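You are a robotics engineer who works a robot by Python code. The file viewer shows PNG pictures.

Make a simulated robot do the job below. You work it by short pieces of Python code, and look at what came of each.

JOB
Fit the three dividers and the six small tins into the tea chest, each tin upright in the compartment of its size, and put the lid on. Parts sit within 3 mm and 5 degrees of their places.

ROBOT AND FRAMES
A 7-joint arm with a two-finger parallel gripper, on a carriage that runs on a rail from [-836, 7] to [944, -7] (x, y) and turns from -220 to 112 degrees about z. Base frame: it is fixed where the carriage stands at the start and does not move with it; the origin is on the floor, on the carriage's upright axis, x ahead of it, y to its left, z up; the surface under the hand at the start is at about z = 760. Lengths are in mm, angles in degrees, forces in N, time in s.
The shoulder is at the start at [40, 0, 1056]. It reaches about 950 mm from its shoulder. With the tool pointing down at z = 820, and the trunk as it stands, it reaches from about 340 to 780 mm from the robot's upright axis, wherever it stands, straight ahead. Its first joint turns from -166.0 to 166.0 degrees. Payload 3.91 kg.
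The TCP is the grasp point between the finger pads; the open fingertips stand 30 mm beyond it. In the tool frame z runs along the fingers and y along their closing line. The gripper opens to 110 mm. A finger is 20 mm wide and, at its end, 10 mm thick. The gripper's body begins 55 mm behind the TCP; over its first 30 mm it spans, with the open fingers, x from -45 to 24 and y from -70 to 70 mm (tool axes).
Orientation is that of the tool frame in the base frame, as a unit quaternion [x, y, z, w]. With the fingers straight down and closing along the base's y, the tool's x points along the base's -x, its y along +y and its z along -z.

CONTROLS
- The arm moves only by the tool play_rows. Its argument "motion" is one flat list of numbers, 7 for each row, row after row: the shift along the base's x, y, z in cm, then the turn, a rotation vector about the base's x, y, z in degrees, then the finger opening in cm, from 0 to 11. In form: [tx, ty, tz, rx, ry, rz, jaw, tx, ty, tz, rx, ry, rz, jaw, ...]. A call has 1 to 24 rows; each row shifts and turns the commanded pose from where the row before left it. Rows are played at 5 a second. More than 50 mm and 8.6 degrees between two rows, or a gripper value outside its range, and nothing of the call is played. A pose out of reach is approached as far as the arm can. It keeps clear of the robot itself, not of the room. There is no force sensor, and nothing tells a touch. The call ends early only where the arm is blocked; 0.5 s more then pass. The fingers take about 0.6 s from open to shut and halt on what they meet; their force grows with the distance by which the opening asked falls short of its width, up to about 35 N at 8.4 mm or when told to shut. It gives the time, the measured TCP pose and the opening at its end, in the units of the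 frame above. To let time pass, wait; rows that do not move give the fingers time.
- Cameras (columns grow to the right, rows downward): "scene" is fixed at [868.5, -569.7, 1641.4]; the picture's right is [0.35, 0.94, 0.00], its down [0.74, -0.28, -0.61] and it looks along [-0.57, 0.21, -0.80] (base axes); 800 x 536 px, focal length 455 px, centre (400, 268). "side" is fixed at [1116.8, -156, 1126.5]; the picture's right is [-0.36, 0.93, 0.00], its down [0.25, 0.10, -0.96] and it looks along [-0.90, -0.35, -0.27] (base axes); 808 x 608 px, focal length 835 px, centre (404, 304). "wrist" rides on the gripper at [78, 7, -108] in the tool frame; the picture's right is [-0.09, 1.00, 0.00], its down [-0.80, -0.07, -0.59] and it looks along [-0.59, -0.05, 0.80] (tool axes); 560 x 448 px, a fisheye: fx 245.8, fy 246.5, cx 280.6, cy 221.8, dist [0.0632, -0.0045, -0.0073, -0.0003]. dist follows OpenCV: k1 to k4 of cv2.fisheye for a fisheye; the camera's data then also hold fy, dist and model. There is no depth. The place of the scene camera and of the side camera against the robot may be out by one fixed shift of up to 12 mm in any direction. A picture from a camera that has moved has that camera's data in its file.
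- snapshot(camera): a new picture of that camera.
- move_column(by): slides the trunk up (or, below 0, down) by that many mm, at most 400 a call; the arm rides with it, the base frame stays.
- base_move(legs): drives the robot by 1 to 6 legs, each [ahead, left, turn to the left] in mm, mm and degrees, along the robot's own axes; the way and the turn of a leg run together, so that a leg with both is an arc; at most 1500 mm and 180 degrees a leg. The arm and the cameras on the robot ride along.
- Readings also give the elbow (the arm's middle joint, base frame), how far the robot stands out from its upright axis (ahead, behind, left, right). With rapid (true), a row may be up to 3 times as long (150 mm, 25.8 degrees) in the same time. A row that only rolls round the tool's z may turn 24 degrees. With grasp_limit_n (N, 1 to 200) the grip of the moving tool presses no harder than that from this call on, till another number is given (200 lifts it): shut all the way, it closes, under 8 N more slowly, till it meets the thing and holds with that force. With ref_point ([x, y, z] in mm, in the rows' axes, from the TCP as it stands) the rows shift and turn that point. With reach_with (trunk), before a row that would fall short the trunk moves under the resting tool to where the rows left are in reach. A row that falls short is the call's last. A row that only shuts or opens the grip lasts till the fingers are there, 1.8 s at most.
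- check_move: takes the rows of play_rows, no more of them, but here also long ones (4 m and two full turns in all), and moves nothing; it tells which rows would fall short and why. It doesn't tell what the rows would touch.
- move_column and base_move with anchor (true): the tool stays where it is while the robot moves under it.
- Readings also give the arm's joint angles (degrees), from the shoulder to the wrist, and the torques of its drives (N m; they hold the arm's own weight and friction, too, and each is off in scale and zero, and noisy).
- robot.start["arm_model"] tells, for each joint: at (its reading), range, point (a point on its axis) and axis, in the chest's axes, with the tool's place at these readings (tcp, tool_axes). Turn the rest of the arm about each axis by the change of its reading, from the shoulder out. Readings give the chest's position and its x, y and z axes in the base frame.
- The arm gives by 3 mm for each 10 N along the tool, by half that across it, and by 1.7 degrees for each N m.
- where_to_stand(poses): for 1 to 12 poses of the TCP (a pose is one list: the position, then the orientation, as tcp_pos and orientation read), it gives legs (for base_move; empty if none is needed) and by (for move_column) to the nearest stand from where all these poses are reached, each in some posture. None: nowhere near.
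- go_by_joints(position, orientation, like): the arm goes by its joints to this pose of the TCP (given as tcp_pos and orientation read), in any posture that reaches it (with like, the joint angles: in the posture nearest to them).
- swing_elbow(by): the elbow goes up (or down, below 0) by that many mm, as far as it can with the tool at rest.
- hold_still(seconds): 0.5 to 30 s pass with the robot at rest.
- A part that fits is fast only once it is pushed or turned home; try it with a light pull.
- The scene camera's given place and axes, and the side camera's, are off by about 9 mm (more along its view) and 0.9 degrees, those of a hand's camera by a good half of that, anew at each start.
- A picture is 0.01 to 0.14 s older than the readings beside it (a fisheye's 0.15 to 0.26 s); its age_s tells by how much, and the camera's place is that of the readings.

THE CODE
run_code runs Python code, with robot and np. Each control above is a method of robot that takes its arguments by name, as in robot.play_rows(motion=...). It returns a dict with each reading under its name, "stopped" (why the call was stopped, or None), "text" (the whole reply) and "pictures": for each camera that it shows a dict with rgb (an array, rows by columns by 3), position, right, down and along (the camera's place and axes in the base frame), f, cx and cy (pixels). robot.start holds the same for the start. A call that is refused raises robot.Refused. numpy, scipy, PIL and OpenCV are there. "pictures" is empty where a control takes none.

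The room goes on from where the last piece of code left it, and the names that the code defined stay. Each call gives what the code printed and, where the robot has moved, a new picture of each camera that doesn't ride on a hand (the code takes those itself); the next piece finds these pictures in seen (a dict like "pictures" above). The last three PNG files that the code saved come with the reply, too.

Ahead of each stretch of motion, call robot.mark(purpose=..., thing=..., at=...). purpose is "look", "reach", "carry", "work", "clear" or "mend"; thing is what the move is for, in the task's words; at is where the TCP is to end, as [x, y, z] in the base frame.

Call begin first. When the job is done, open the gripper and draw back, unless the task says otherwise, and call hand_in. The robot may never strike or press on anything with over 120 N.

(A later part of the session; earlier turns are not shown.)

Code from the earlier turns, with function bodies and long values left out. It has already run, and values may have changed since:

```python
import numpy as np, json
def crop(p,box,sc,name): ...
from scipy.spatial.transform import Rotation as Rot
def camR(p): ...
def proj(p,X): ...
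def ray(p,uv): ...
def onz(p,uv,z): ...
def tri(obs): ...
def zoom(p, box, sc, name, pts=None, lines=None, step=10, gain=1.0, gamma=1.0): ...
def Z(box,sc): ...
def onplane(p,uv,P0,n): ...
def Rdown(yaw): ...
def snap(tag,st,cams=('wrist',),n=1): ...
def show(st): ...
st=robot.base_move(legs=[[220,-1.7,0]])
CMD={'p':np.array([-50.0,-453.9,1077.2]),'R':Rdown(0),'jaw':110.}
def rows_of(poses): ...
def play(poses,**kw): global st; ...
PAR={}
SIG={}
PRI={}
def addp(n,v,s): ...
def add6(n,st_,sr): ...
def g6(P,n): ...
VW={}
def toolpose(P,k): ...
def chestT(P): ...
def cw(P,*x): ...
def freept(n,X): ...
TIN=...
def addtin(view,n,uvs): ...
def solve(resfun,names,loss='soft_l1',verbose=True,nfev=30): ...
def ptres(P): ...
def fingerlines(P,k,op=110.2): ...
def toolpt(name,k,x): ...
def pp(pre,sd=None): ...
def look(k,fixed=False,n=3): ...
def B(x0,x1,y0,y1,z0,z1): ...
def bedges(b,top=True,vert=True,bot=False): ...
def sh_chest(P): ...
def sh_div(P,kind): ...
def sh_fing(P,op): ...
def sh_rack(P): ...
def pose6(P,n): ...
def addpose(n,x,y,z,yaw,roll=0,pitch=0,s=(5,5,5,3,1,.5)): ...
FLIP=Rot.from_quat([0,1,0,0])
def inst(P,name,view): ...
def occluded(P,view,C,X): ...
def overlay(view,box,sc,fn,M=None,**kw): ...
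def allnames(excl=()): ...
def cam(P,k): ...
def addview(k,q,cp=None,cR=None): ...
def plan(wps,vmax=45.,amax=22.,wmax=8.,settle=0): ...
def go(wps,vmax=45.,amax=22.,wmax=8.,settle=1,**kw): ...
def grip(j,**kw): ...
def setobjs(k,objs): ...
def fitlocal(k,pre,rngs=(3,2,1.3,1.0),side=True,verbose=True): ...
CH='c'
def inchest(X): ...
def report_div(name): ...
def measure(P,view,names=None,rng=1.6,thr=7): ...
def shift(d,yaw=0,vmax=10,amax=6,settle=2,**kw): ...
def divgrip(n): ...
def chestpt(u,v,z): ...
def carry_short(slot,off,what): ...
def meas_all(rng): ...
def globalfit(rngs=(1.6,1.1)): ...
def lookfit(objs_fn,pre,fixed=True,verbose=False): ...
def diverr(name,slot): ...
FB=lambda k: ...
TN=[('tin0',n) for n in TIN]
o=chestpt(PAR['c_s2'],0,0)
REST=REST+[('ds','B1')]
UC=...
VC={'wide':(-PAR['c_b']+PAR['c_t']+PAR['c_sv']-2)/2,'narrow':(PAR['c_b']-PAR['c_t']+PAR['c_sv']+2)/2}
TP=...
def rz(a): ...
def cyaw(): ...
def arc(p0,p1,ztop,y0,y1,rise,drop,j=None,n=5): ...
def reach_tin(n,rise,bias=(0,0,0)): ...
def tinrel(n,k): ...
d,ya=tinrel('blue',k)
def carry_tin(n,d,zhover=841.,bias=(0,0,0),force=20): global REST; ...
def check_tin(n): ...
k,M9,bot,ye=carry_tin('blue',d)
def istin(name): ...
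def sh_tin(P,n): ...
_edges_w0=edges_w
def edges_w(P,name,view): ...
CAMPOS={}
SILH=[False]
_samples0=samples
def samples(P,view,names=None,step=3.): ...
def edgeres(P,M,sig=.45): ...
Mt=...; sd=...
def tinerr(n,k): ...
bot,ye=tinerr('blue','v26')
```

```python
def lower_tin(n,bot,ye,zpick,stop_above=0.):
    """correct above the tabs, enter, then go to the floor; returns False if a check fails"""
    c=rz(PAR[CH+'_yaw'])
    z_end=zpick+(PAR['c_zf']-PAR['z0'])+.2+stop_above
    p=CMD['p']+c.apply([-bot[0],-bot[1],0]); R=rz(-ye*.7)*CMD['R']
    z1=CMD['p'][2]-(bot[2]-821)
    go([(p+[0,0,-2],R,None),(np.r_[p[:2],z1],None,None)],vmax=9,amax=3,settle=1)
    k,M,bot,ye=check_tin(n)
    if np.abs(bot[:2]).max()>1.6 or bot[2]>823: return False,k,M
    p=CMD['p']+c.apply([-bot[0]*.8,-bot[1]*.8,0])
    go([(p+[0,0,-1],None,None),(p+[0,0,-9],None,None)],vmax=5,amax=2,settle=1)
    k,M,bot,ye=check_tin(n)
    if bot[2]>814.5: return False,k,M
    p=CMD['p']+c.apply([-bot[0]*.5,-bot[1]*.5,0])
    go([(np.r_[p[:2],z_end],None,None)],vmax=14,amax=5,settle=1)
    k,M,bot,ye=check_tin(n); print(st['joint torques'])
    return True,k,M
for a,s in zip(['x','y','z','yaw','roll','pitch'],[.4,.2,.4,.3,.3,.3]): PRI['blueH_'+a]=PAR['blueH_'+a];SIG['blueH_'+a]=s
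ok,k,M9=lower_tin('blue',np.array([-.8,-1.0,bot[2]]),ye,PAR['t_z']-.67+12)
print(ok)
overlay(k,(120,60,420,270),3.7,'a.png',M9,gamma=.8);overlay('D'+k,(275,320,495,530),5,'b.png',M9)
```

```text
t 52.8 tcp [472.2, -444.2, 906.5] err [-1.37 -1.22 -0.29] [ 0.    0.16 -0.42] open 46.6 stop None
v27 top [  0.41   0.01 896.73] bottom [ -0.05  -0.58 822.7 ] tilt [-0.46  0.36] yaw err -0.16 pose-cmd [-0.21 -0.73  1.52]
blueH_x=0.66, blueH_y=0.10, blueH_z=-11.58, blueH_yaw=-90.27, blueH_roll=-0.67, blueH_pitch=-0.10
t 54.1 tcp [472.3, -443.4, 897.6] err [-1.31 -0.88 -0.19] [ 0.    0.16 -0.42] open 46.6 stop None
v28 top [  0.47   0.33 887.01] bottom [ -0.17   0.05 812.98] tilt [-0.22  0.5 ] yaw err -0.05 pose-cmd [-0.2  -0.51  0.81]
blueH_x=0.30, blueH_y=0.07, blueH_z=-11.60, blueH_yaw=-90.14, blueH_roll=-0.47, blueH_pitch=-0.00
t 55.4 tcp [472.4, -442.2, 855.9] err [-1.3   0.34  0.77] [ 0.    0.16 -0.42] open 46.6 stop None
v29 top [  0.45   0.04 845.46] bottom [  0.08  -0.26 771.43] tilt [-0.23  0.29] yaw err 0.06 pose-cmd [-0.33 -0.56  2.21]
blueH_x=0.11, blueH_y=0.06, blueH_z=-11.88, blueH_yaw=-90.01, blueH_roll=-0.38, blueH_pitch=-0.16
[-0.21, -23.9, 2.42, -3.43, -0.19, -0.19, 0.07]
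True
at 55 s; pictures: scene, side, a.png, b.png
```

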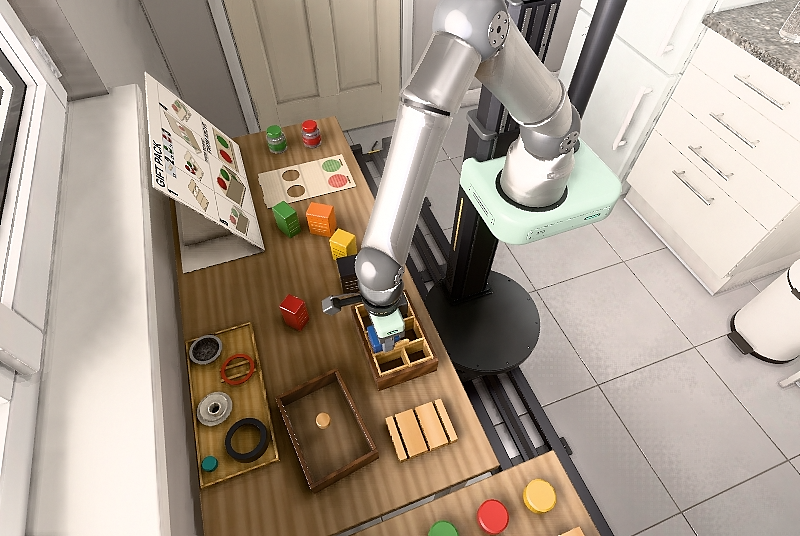

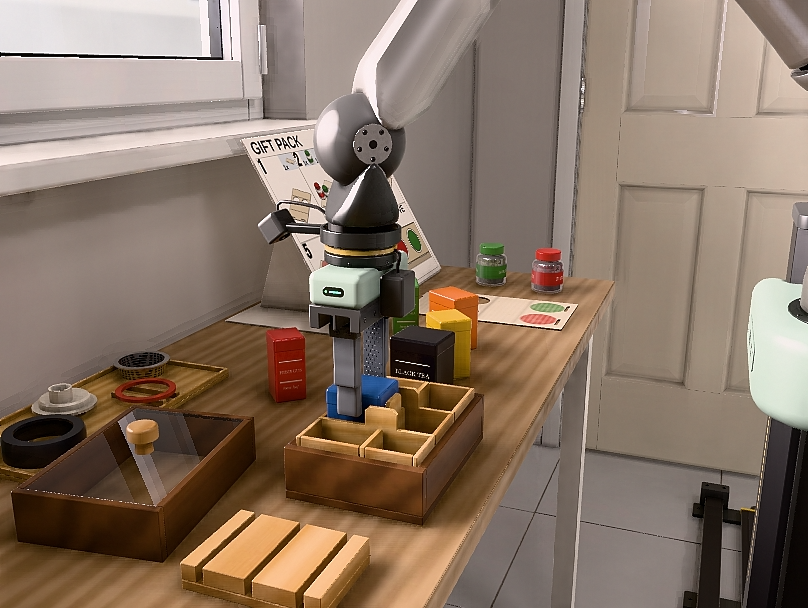

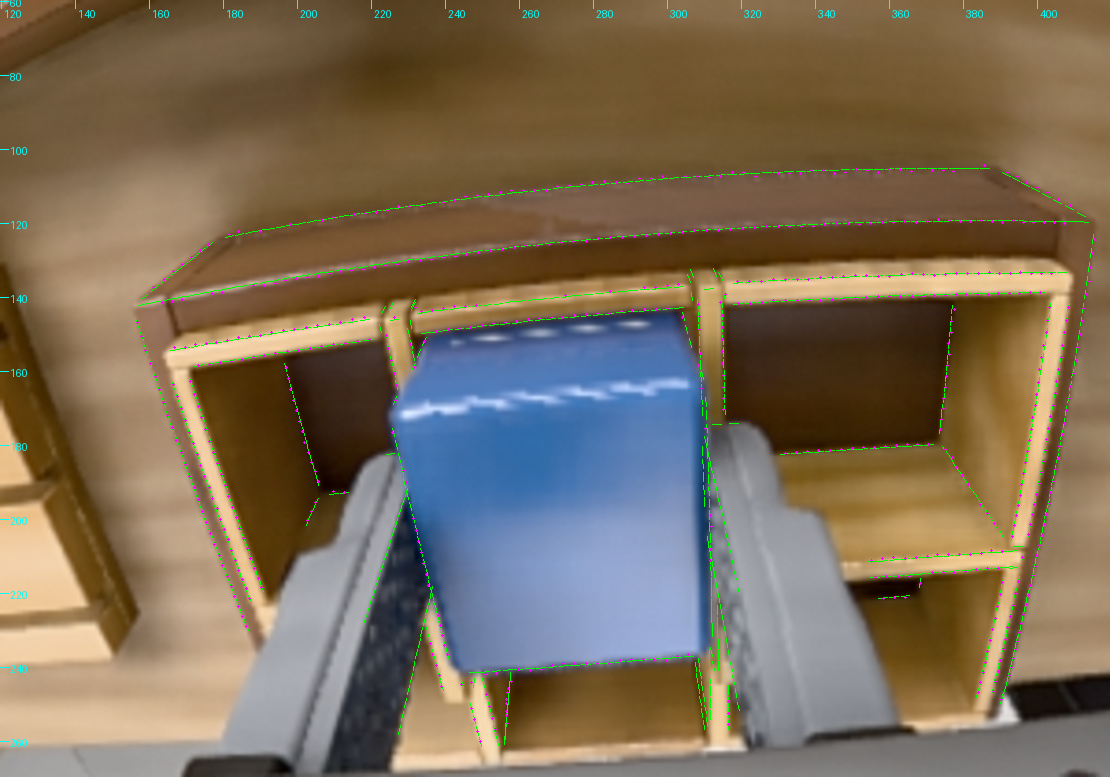

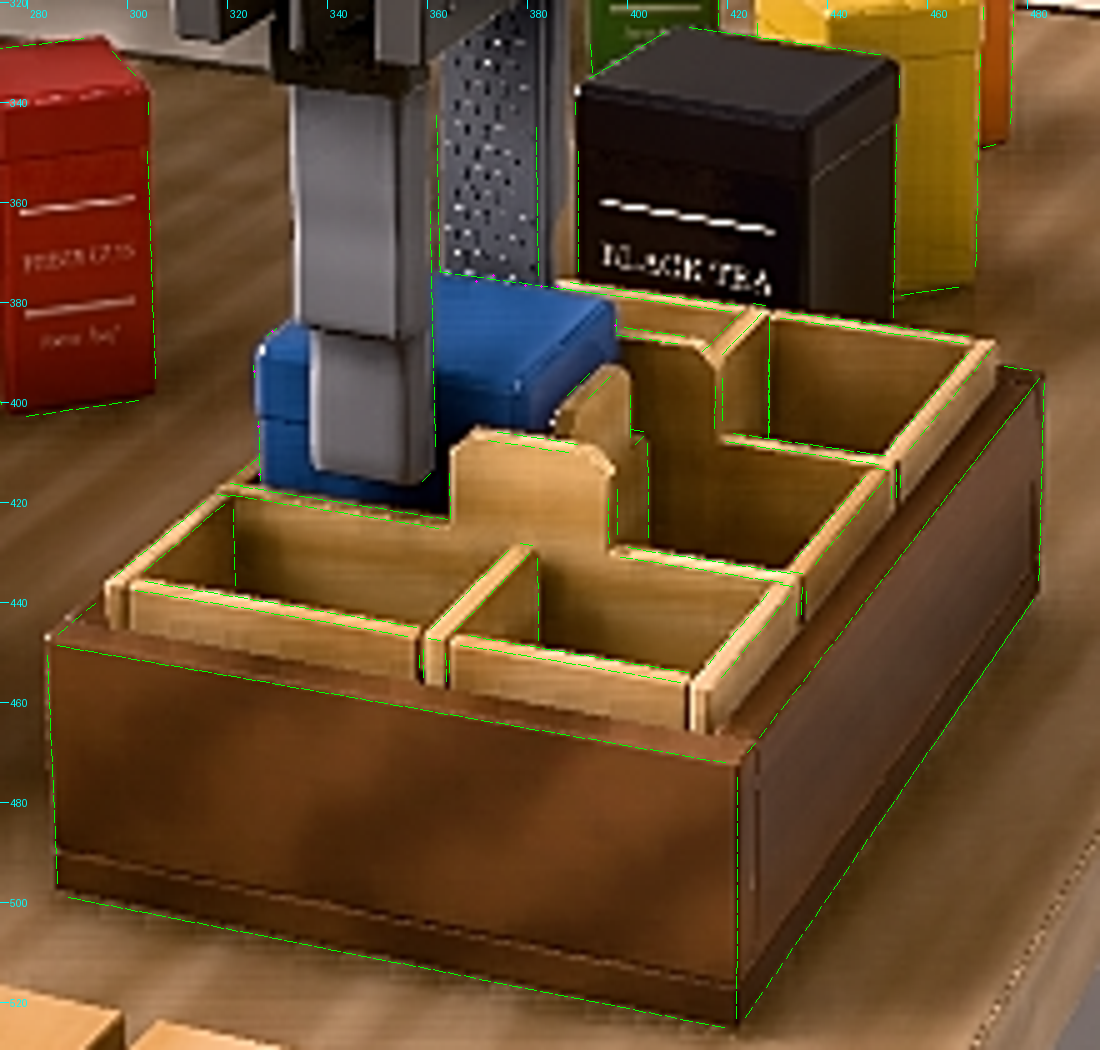

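```python
def release_tin(n,k,extra=12):
    global REST
    _,(o,R)=inst(PAR,(n,n+'H',k),None)
    addpose(n+'P',o[0],o[1],PAR['c_zf']+PAR['t_h']-.6,R.as_euler('xyz',degrees=True)[2],s=(.8,.8,.6,.8,.2,.2))
    REST=REST+[(n,n+'P')]
    robot.mark(purpose='clear',thing=n+' tin',at=[float(CMD['p'][0]),float(CMD['p'][1]),890.])
    grip(TP[n][4]+extra)
release_tin('blue',k)
k,M9=reach_tin('black',32,bias=np.array([.8,.3,0])); d,ya=tinrel('black',k); zpick=CMD['p'][2]
overlay(k,(120,60,420,270),3.7,'a.png',M9,gamma=.8)
```

```text
t 56.0 tcp [471.5, -442.2, 855.0] err [-2.2   0.34 -0.13] [-0.   -0.    0.07] open 58.2 stop None
t 58.5 tcp [284.7, -452.4, 847.2] err [-2.12 -1.23  0.05] [ 0.01  0.16 -0.09] open 68.4 stop None
[99.0, 34.9, 14.8, 117.1, -17.3, 30.0, -156.3]
tin in hand frame [  1.44   0.04 -13.71] [ -0.16  -0.22 -90.03] pose-cmd [-0.85 -1.78  1.7 ]
at 59 s; pictures: scene, side, a.png
```

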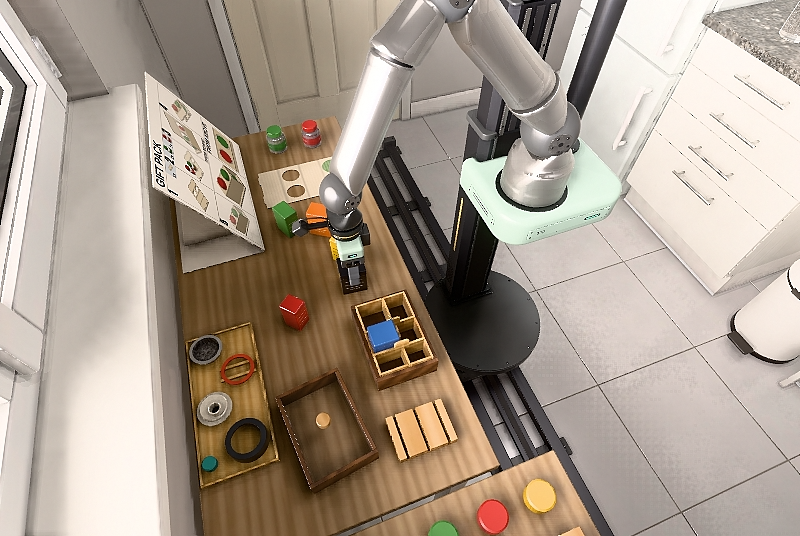

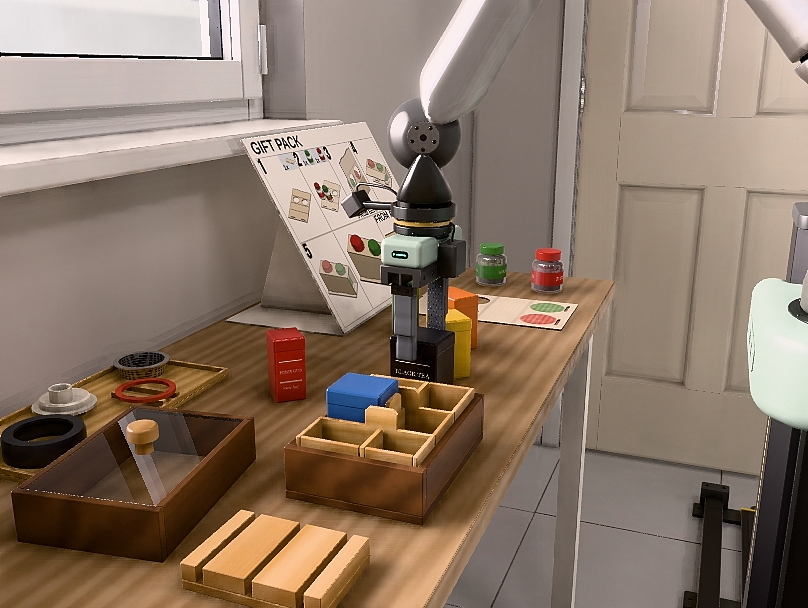

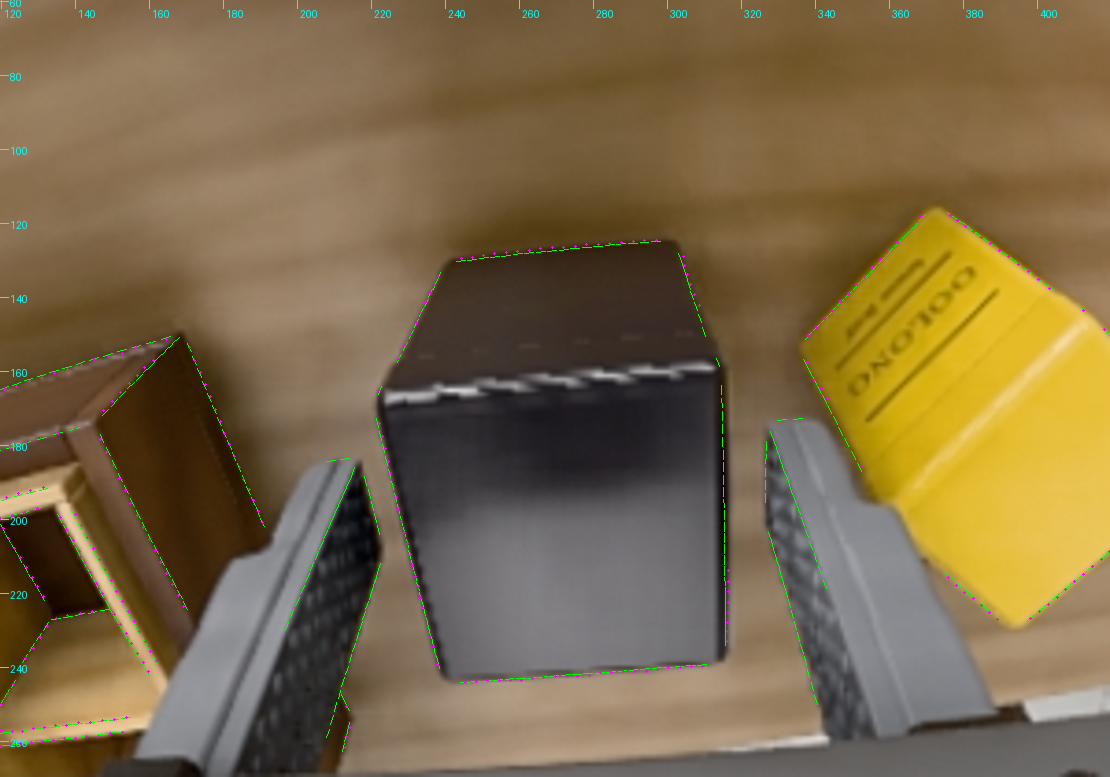

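```python
def lower_tin(n,bot,ye,zpick,stop_above=0.):
    c=rz(PAR[CH+'_yaw'])
    z_end=zpick+(PAR['c_zf']-PAR['z0'])+stop_above
    p=CMD['p']+c.apply([-bot[0],-bot[1],0]); R=rz(-ye*.7)*CMD['R']
    z1=CMD['p'][2]-(bot[2]-821)
    go([(p+[0,0,-2],R,None),(np.r_[p[:2],z1],None,None)],vmax=10,amax=3,settle=2)
    k,M,bot,ye=check_tin(n)
    if np.abs(bot[:2]).max()>1.6 or bot[2]>823.5: return False,k,M
    p=CMD['p']+c.apply([-bot[0]*.8,-bot[1]*.8,0])
    go([(p+[0,0,-1],None,None),(p+[0,0,-9],None,None)],vmax=5,amax=2,settle=1)
    k,M,bot,ye=check_tin(n)
    if bot[2]>815: return False,k,M
    p=CMD['p']+c.apply([-bot[0]*.5,-bot[1]*.5,0])
    go([(np.r_[p[:2],z_end],None,None)],vmax=14,amax=5,settle=2)
    k,M,bot,ye=check_tin(n); print(st['joint torques'])
    return True,k,M
k,M9,bot,ye=carry_tin('black',d,849,bias=np.array([.3,.5,0]))
overlay(k,(140,60,420,270),4,'a.png',M9,gamma=.8);overlay('D'+k,(305,260,495,460),5,'b.png',M9)
```

```text
t 59.8 tcp [284.8, -452.4, 847.2] err [-2.02 -1.23  0.05] [ 0.01  0.16 -0.09] open 52.6 stop None
t 63.4 tcp [412.8, -442.2, 937.3] err [-0.51 -0.05  0.56] [ 0.11 -0.   -0.26] open 52.4 stop None
v31 top [ -0.88   1.2  924.42] bottom [ -1.38   1.19 850.39] tilt [-0.39 -0.01] yaw err -0.58 pose-cmd [-0.66  0.66  1.25]
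blackH_x=0.95, blackH_y=0.03, blackH_z=-13.56, blackH_yaw=-90.19, blackH_roll=-0.31, blackH_pitch=-0.14
at 63 s; pictures: scene, side, a.png, b.png
```

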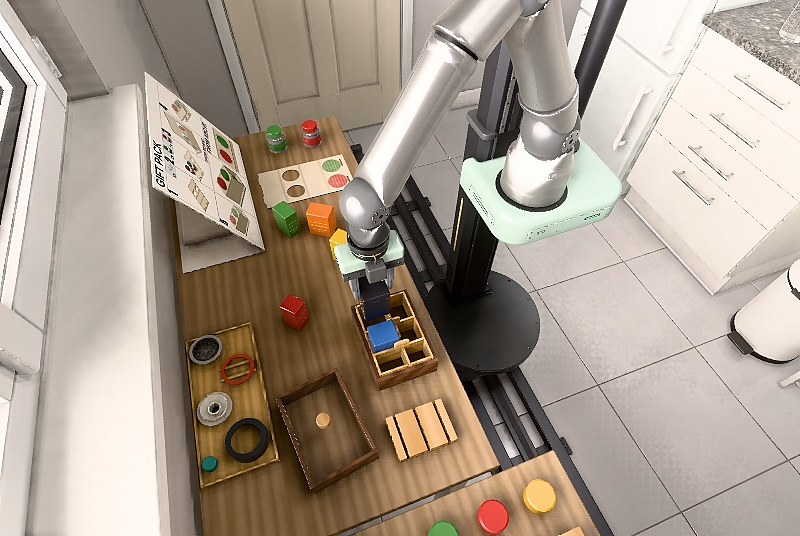

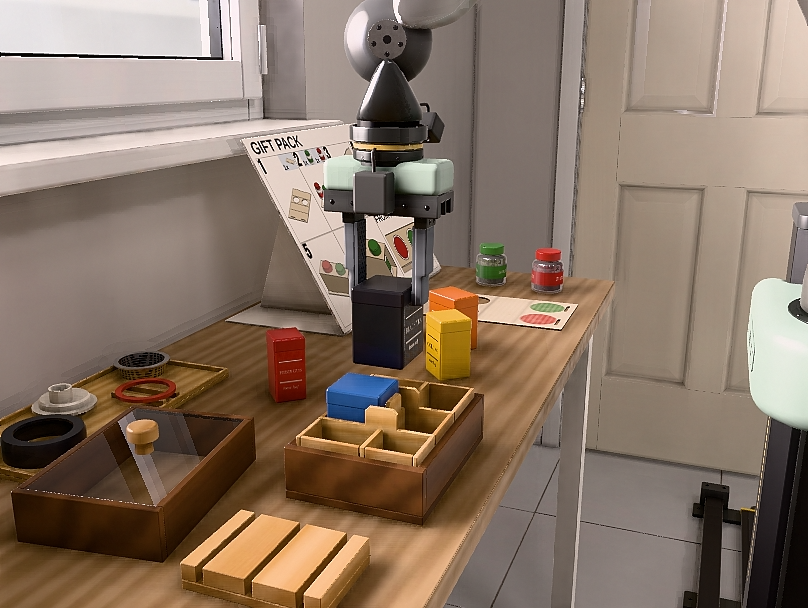

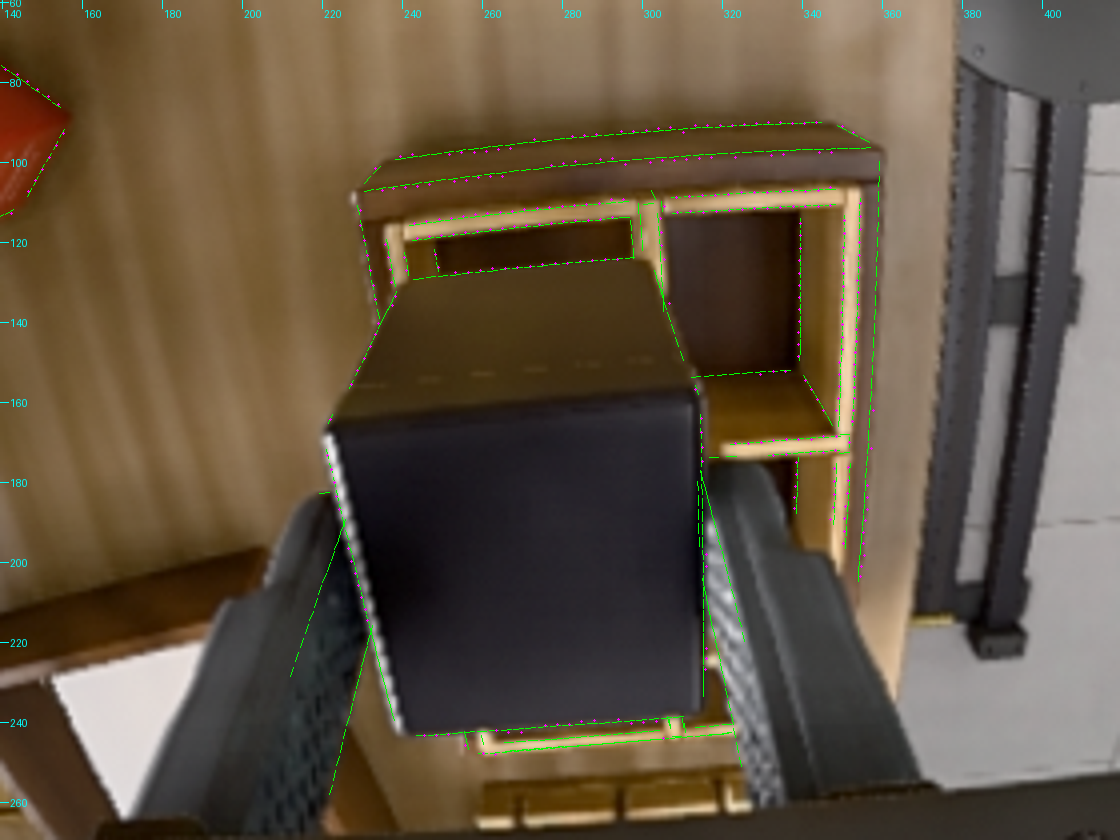

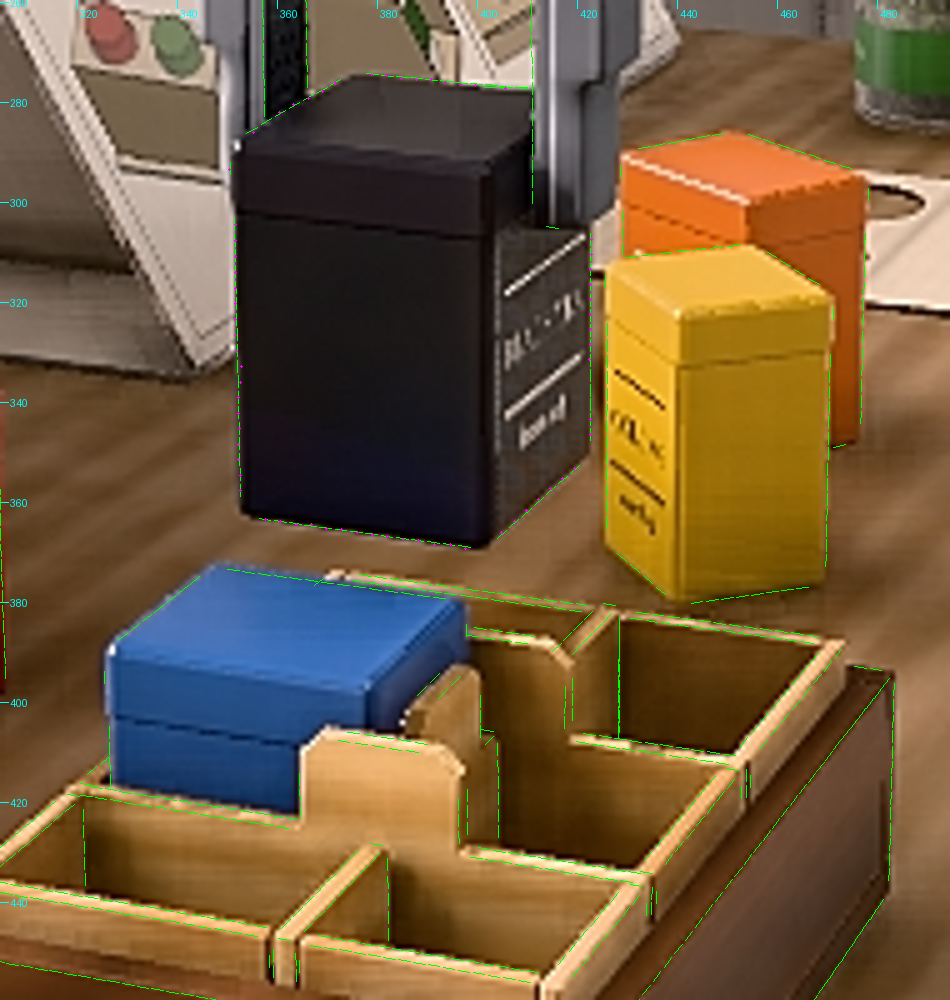

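```python
def tighten(n):
    for a,s in zip(['x','y','z','yaw','roll','pitch'],[.4,.2,.4,.3,.3,.3]): PRI[n+'H_'+a]=PAR[n+'H_'+a];SIG[n+'H_'+a]=s
tighten('black')
ok,k,M9=lower_tin('black',bot*[.8,1,1],ye,zpick)
print(ok)
overlay(k,(120,60,420,270),3.7,'a.png',M9,gamma=.8);overlay('D'+k,(275,320,495,530),5,'b.png',M9)
```

```text
t 65.0 tcp [413.0, -442.6, 908.4] err [-1.41  0.75  1.05] [-0.    0.11 -0.21] open 52.4 stop None
v32 top [  0.2   -0.34 894.8 ] bottom [ -0.36  -0.29 820.77] tilt [-0.43  0.04] yaw err 0.04 pose-cmd [-0.55  0.28  0.79]
blackH_x=0.81, blackH_y=0.05, blackH_z=-13.33, blackH_yaw=-90.25, blackH_roll=-0.39, blackH_pitch=-0.09
t 66.4 tcp [413.4, -442.6, 899.0] err [-1.29  0.52  0.65] [-0.11  0.11 -0.21] open 52.4 stop None
v33 top [  0.56  -0.16 886.98] bottom [ -0.    -0.25 812.95] tilt [-0.43 -0.07] yaw err 0.17 pose-cmd [-0.74  0.16  2.28]
blackH_x=1.06, blackH_y=0.12, blackH_z=-13.65, blackH_yaw=-90.03, blackH_roll=-0.38, blackH_pitch=-0.16
t 67.8 tcp [413.6, -444.0, 857.6] err [-1.1  -1.01  2.  ] [-0.    0.11 -0.21] open 52.4 stop None
v34 top [  0.99  -0.27 845.3 ] bottom [  0.87  -0.45 771.27] tilt [-0.09 -0.14] yaw err 0.04 pose-cmd [-0.65 -0.08  3.09]
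blackH_x=1.39, blackH_y=0.16, blackH_z=-13.39, blackH_yaw=-90.04, blackH_roll=-0.11, blackH_pitch=-0.10
[-0.12, -21.34, 0.44, -3.49, -0.08, -0.1, 0.02]
True
at 68 s; pictures: scene, side, a.png, b.png
```

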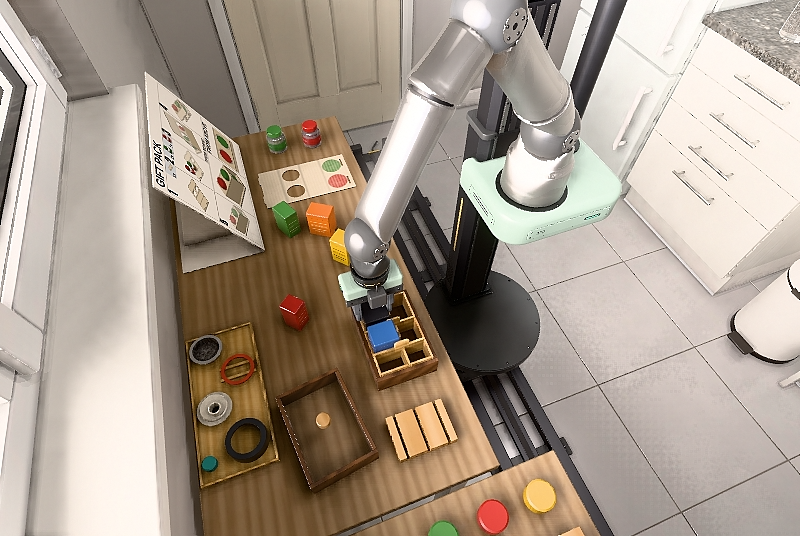

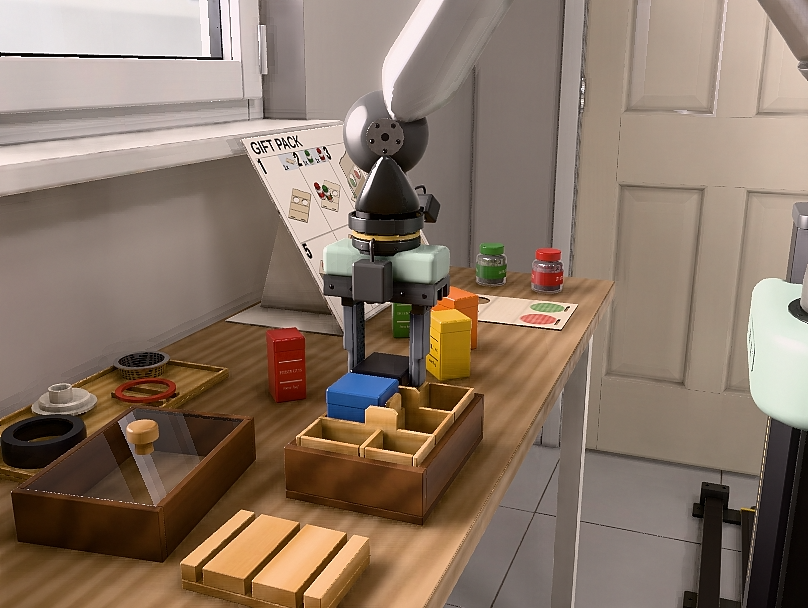

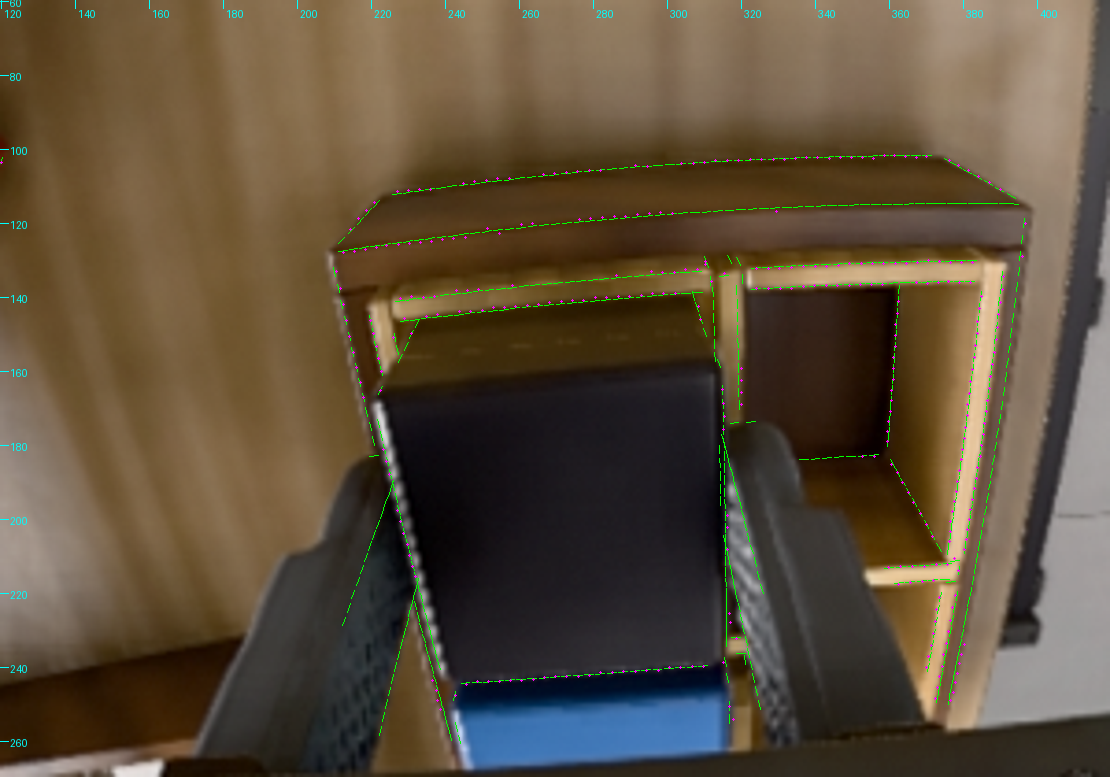

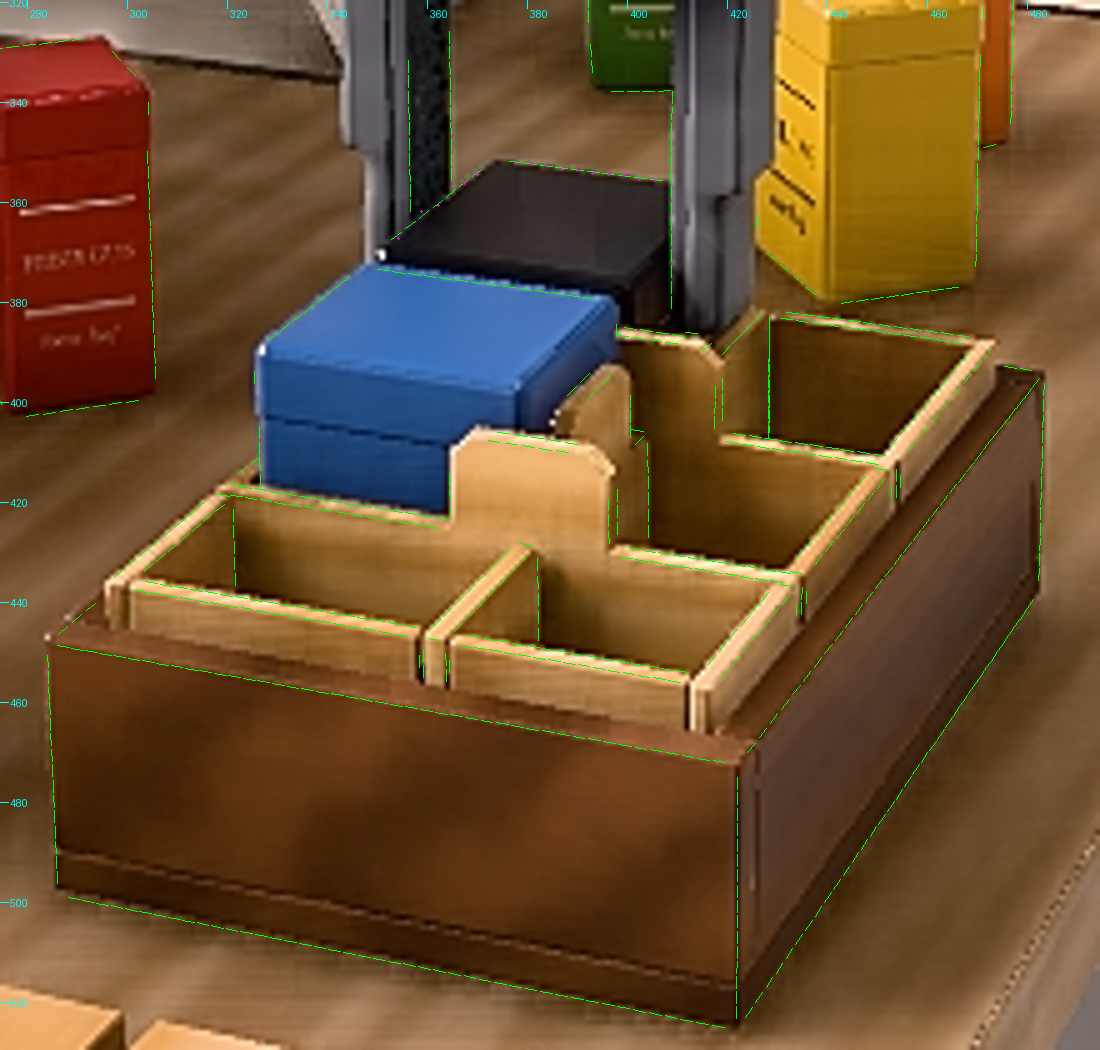

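```python
release_tin('black',k); PAR['blackP_z']=PRI['blackP_z']=PAR['blueP_z']=PRI['blueP_z']=845.2
k,M9=reach_tin('green',32,bias=np.array([.8,.3,-.5])); d,ya=tinrel('green',k); zpick=CMD['p'][2]
overlay(k,(120,60,420,270),3.7,'a.png',M9,gamma=.8)
```

```text
t 68.4 tcp [413.4, -443.5, 856.2] err [-1.3  -0.51  0.6 ] [-0.    0.11 -0.21] open 64.4 stop None
t 71.7 tcp [70.3, -552.3, 848.4] err [-1.85 -0.13  1.75] [-0.22 -0.13 -0.14] open 68.5 stop None
[99.3, 48.1, -14.4, 89.0, 15.5, 44.7, -53.2]
tin in hand frame [  0.6    0.17 -13.25] [ 0.54  0.11 90.17] pose-cmd [-1.26  0.29  1.74]
at 72 s; pictures: scene, side, a.png
```

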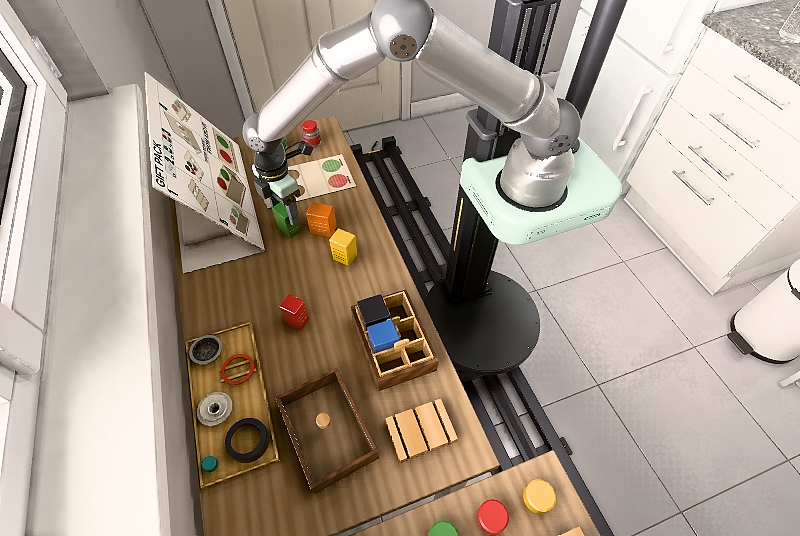

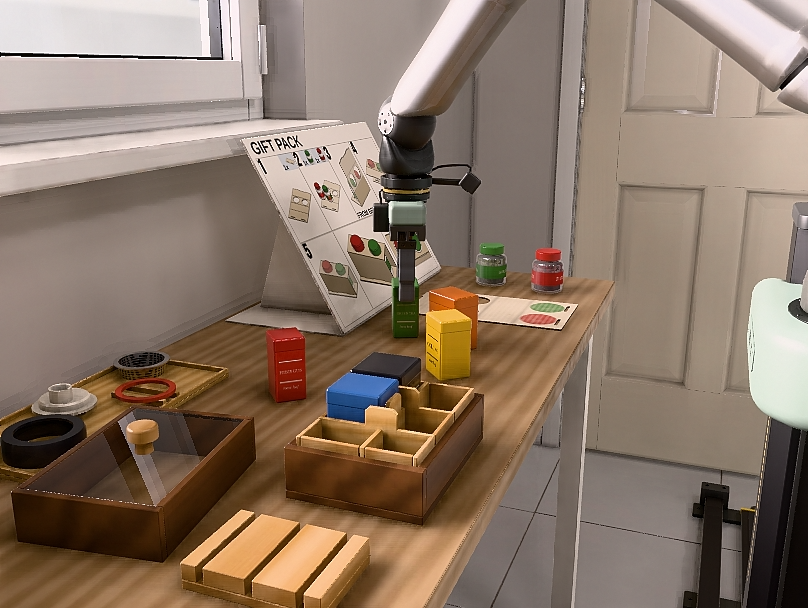

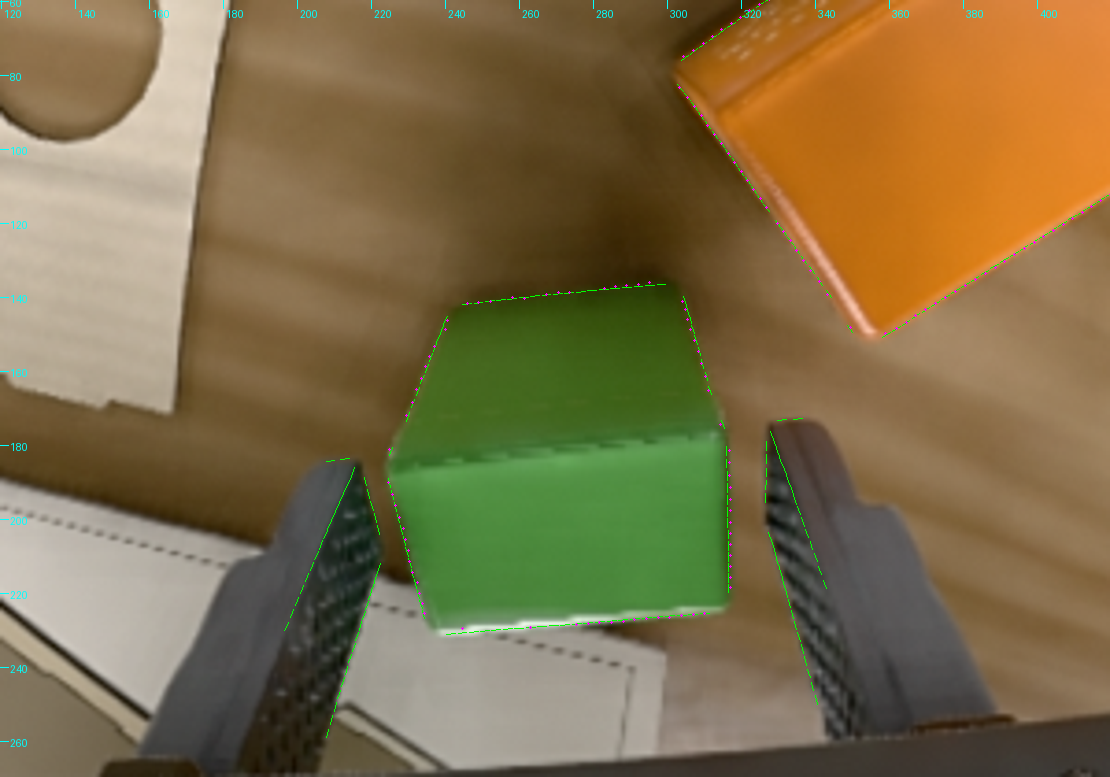

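```python
k,M9,bot,ye=carry_tin('green',d,849,bias=np.array([.7,0,-.5]))
overlay(k,(140,0,420,270),4,'a.png',M9,gamma=.8);overlay('D'+k,(275,280,495,480),5,'b.png',M9)
```

```text
t 73.0 tcp [70.4, -552.5, 848.7] err [-1.75 -0.33  2.05] [ 0.03 -0.16 -0.05] open 52.4 stop None
t 77.1 tcp [518.8, -443.6, 937.0] err [-1.38 -0.31  0.72] [-0.23 -0.23 -0.15] open 52.4 stop None
v36 top [  0.44   0.97 924.58] bottom [  0.19   0.92 850.55] tilt [0.19 0.04] yaw err 0.26 pose-cmd [0.08 0.74 2.09]
greenH_x=0.23, greenH_y=0.22, greenH_z=-13.78, greenH_yaw=90.18, greenH_roll=0.35, greenH_pitch=0.02
at 77 s; pictures: scene, side, a.png, b.png
```

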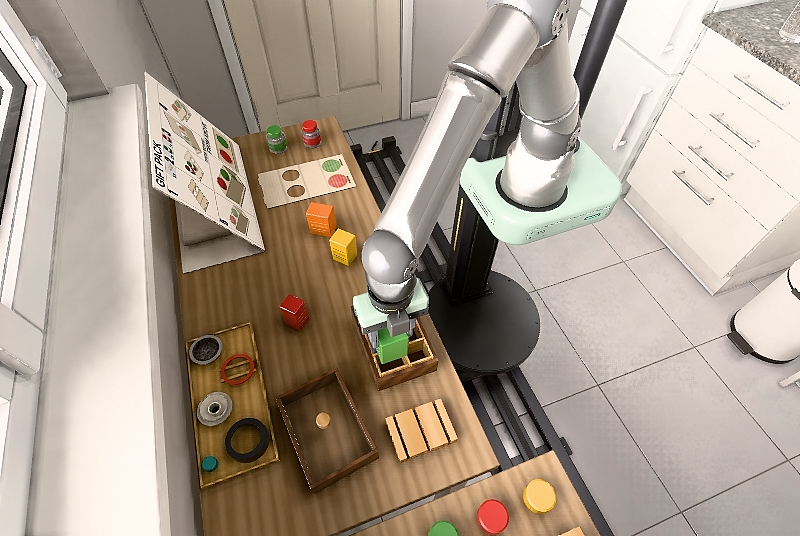

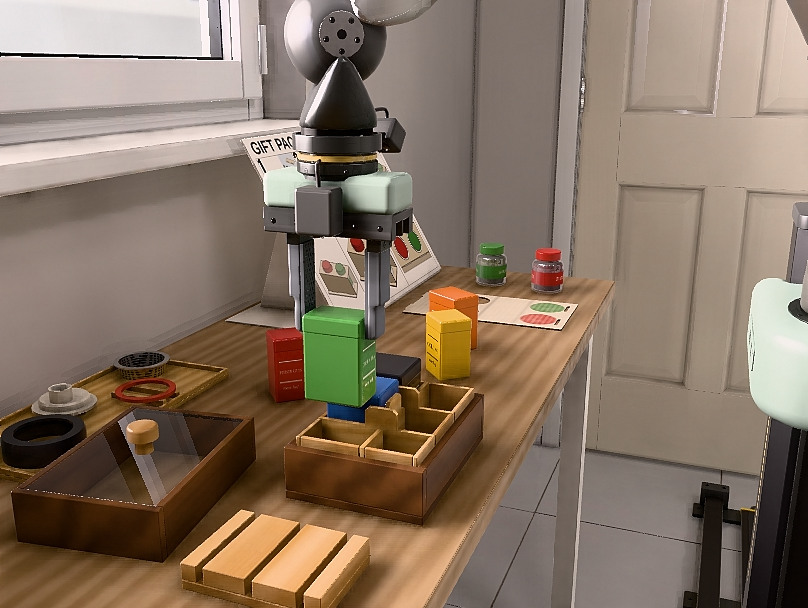

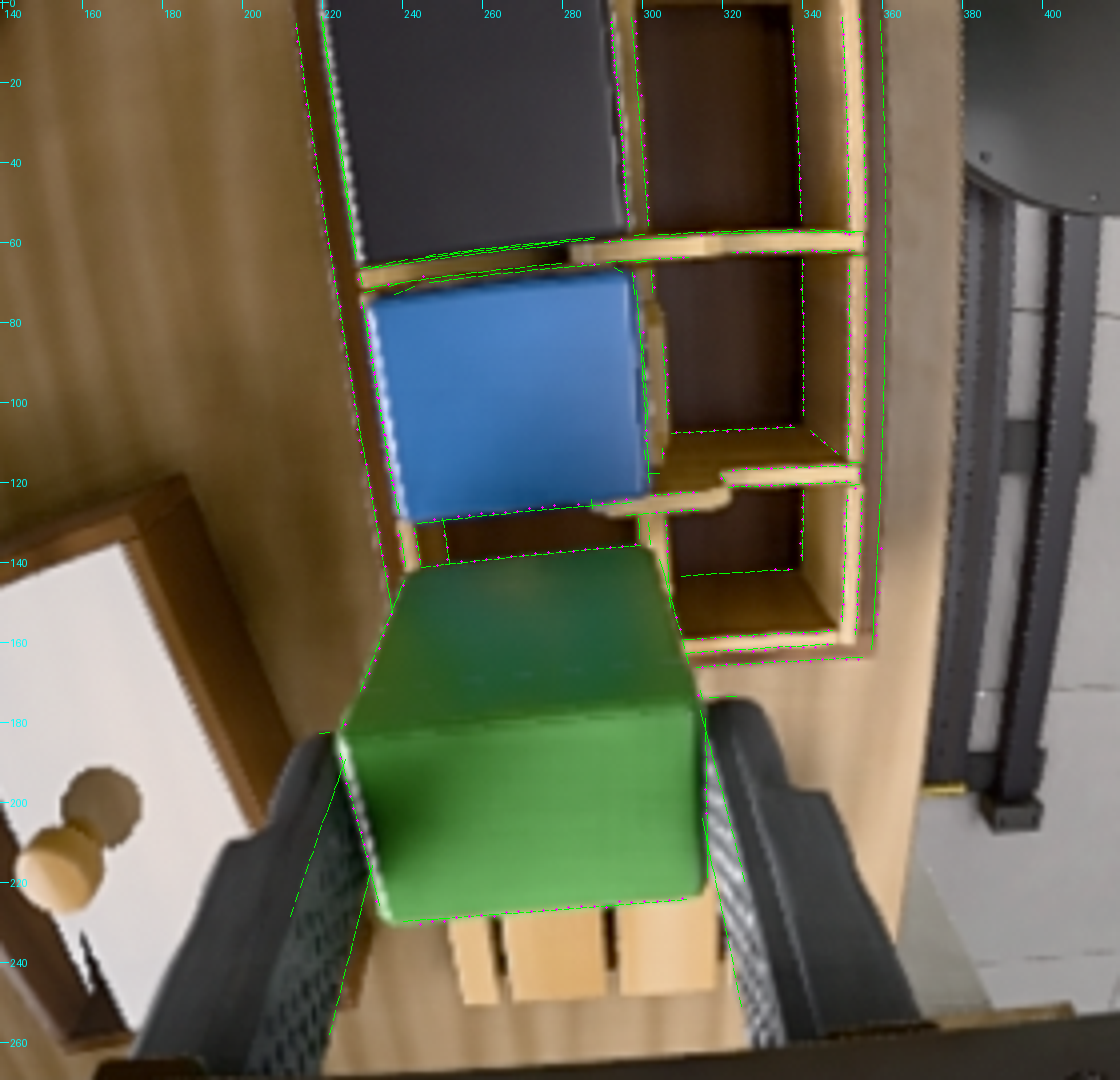

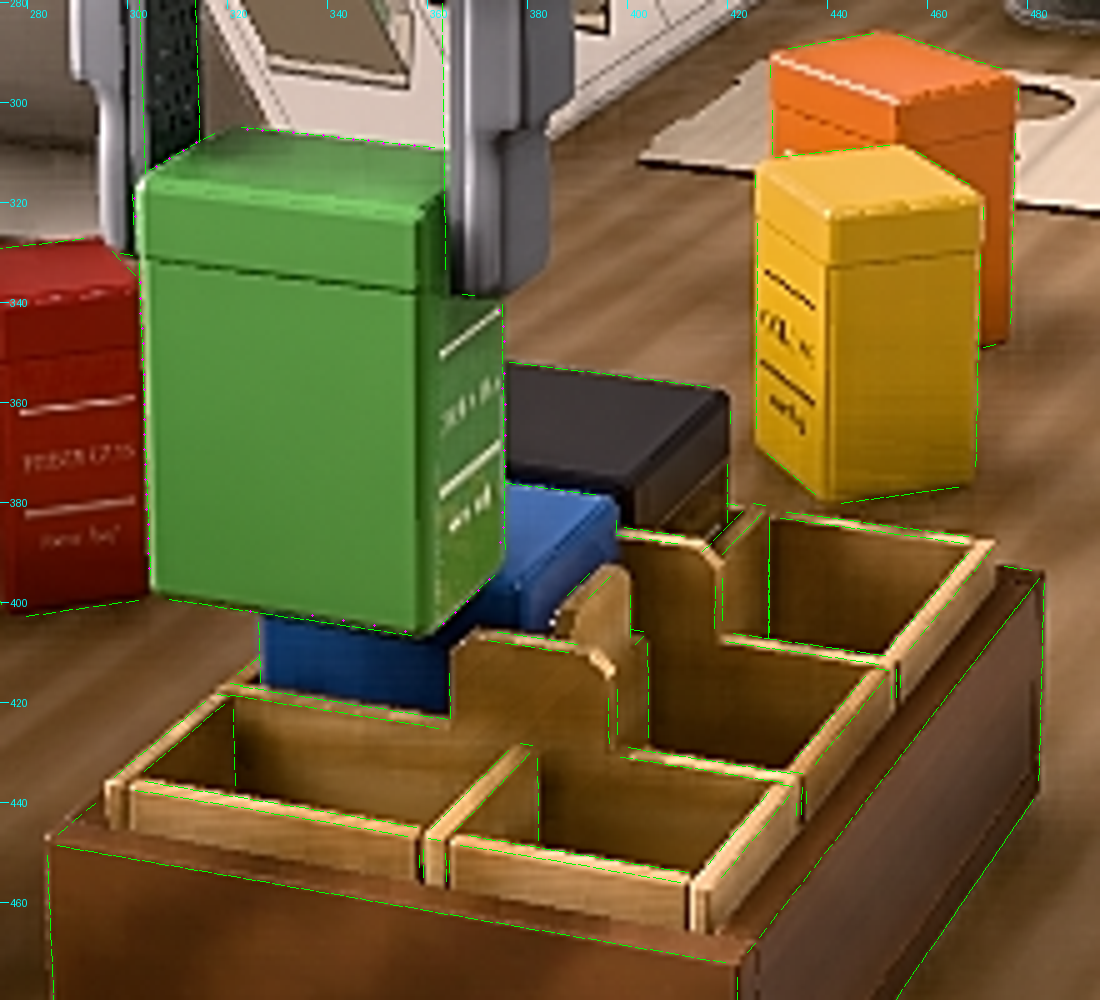

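```python
tighten('green')
ok,k,M9=lower_tin('green',bot*[1,.8,1],ye,zpick,1.3)
print(ok)
overlay(k,(120,0,420,270),3.7,'a.png',M9,gamma=.8);overlay('D'+k,(275,320,495,530),5,'b.png',M9)
```

```text
t 78.8 tcp [518.0, -443.5, 908.1] err [-1.98  0.52  1.38] [-0.23 -0.23  0.03] open 52.4 stop None
v37 top [ -0.42  -0.73 895.62] bottom [ -0.67  -0.91 821.59] tilt [0.19 0.14] yaw err 0.38 pose-cmd [-0.5  -0.29  2.31]
greenH_x=0.12, greenH_y=0.28, greenH_z=-13.41, greenH_yaw=90.36, greenH_roll=0.38, greenH_pitch=0.19
t 79.9 tcp [519.7, -442.8, 897.4] err [-0.82  0.5  -0.32] [-0.23 -0.23  0.03] open 52.4 stop None
v38 top [  0.89   0.27 886.13] bottom [  0.7    0.09 812.1 ] tilt [0.15 0.14] yaw err 0.49 pose-cmd [-0.08 -0.06  2.43]
greenH_x=0.52, greenH_y=0.30, greenH_z=-14.02, greenH_yaw=90.37, greenH_roll=0.17, greenH_pitch=0.31
t 81.4 tcp [519.0, -442.3, 858.2] err [-1.17  1.04  1.8 ] [-0.23 -0.23  0.03] open 52.4 stop None
v39 top [  0.55   0.11 846.09] bottom [  0.06  -0.19 772.06] tilt [0.39 0.22] yaw err 0.44 pose-cmd [-0.26 -0.15  3.43]
greenH_x=0.75, greenH_y=0.33, greenH_z=-13.74, greenH_yaw=90.25, greenH_roll=0.24, greenH_pitch=0.10
[0.1, -26.41, 0.72, -3.97, -0.07, 0.02, 0.01]
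True
at 81 s; pictures: scene, side, a.png, b.png
```

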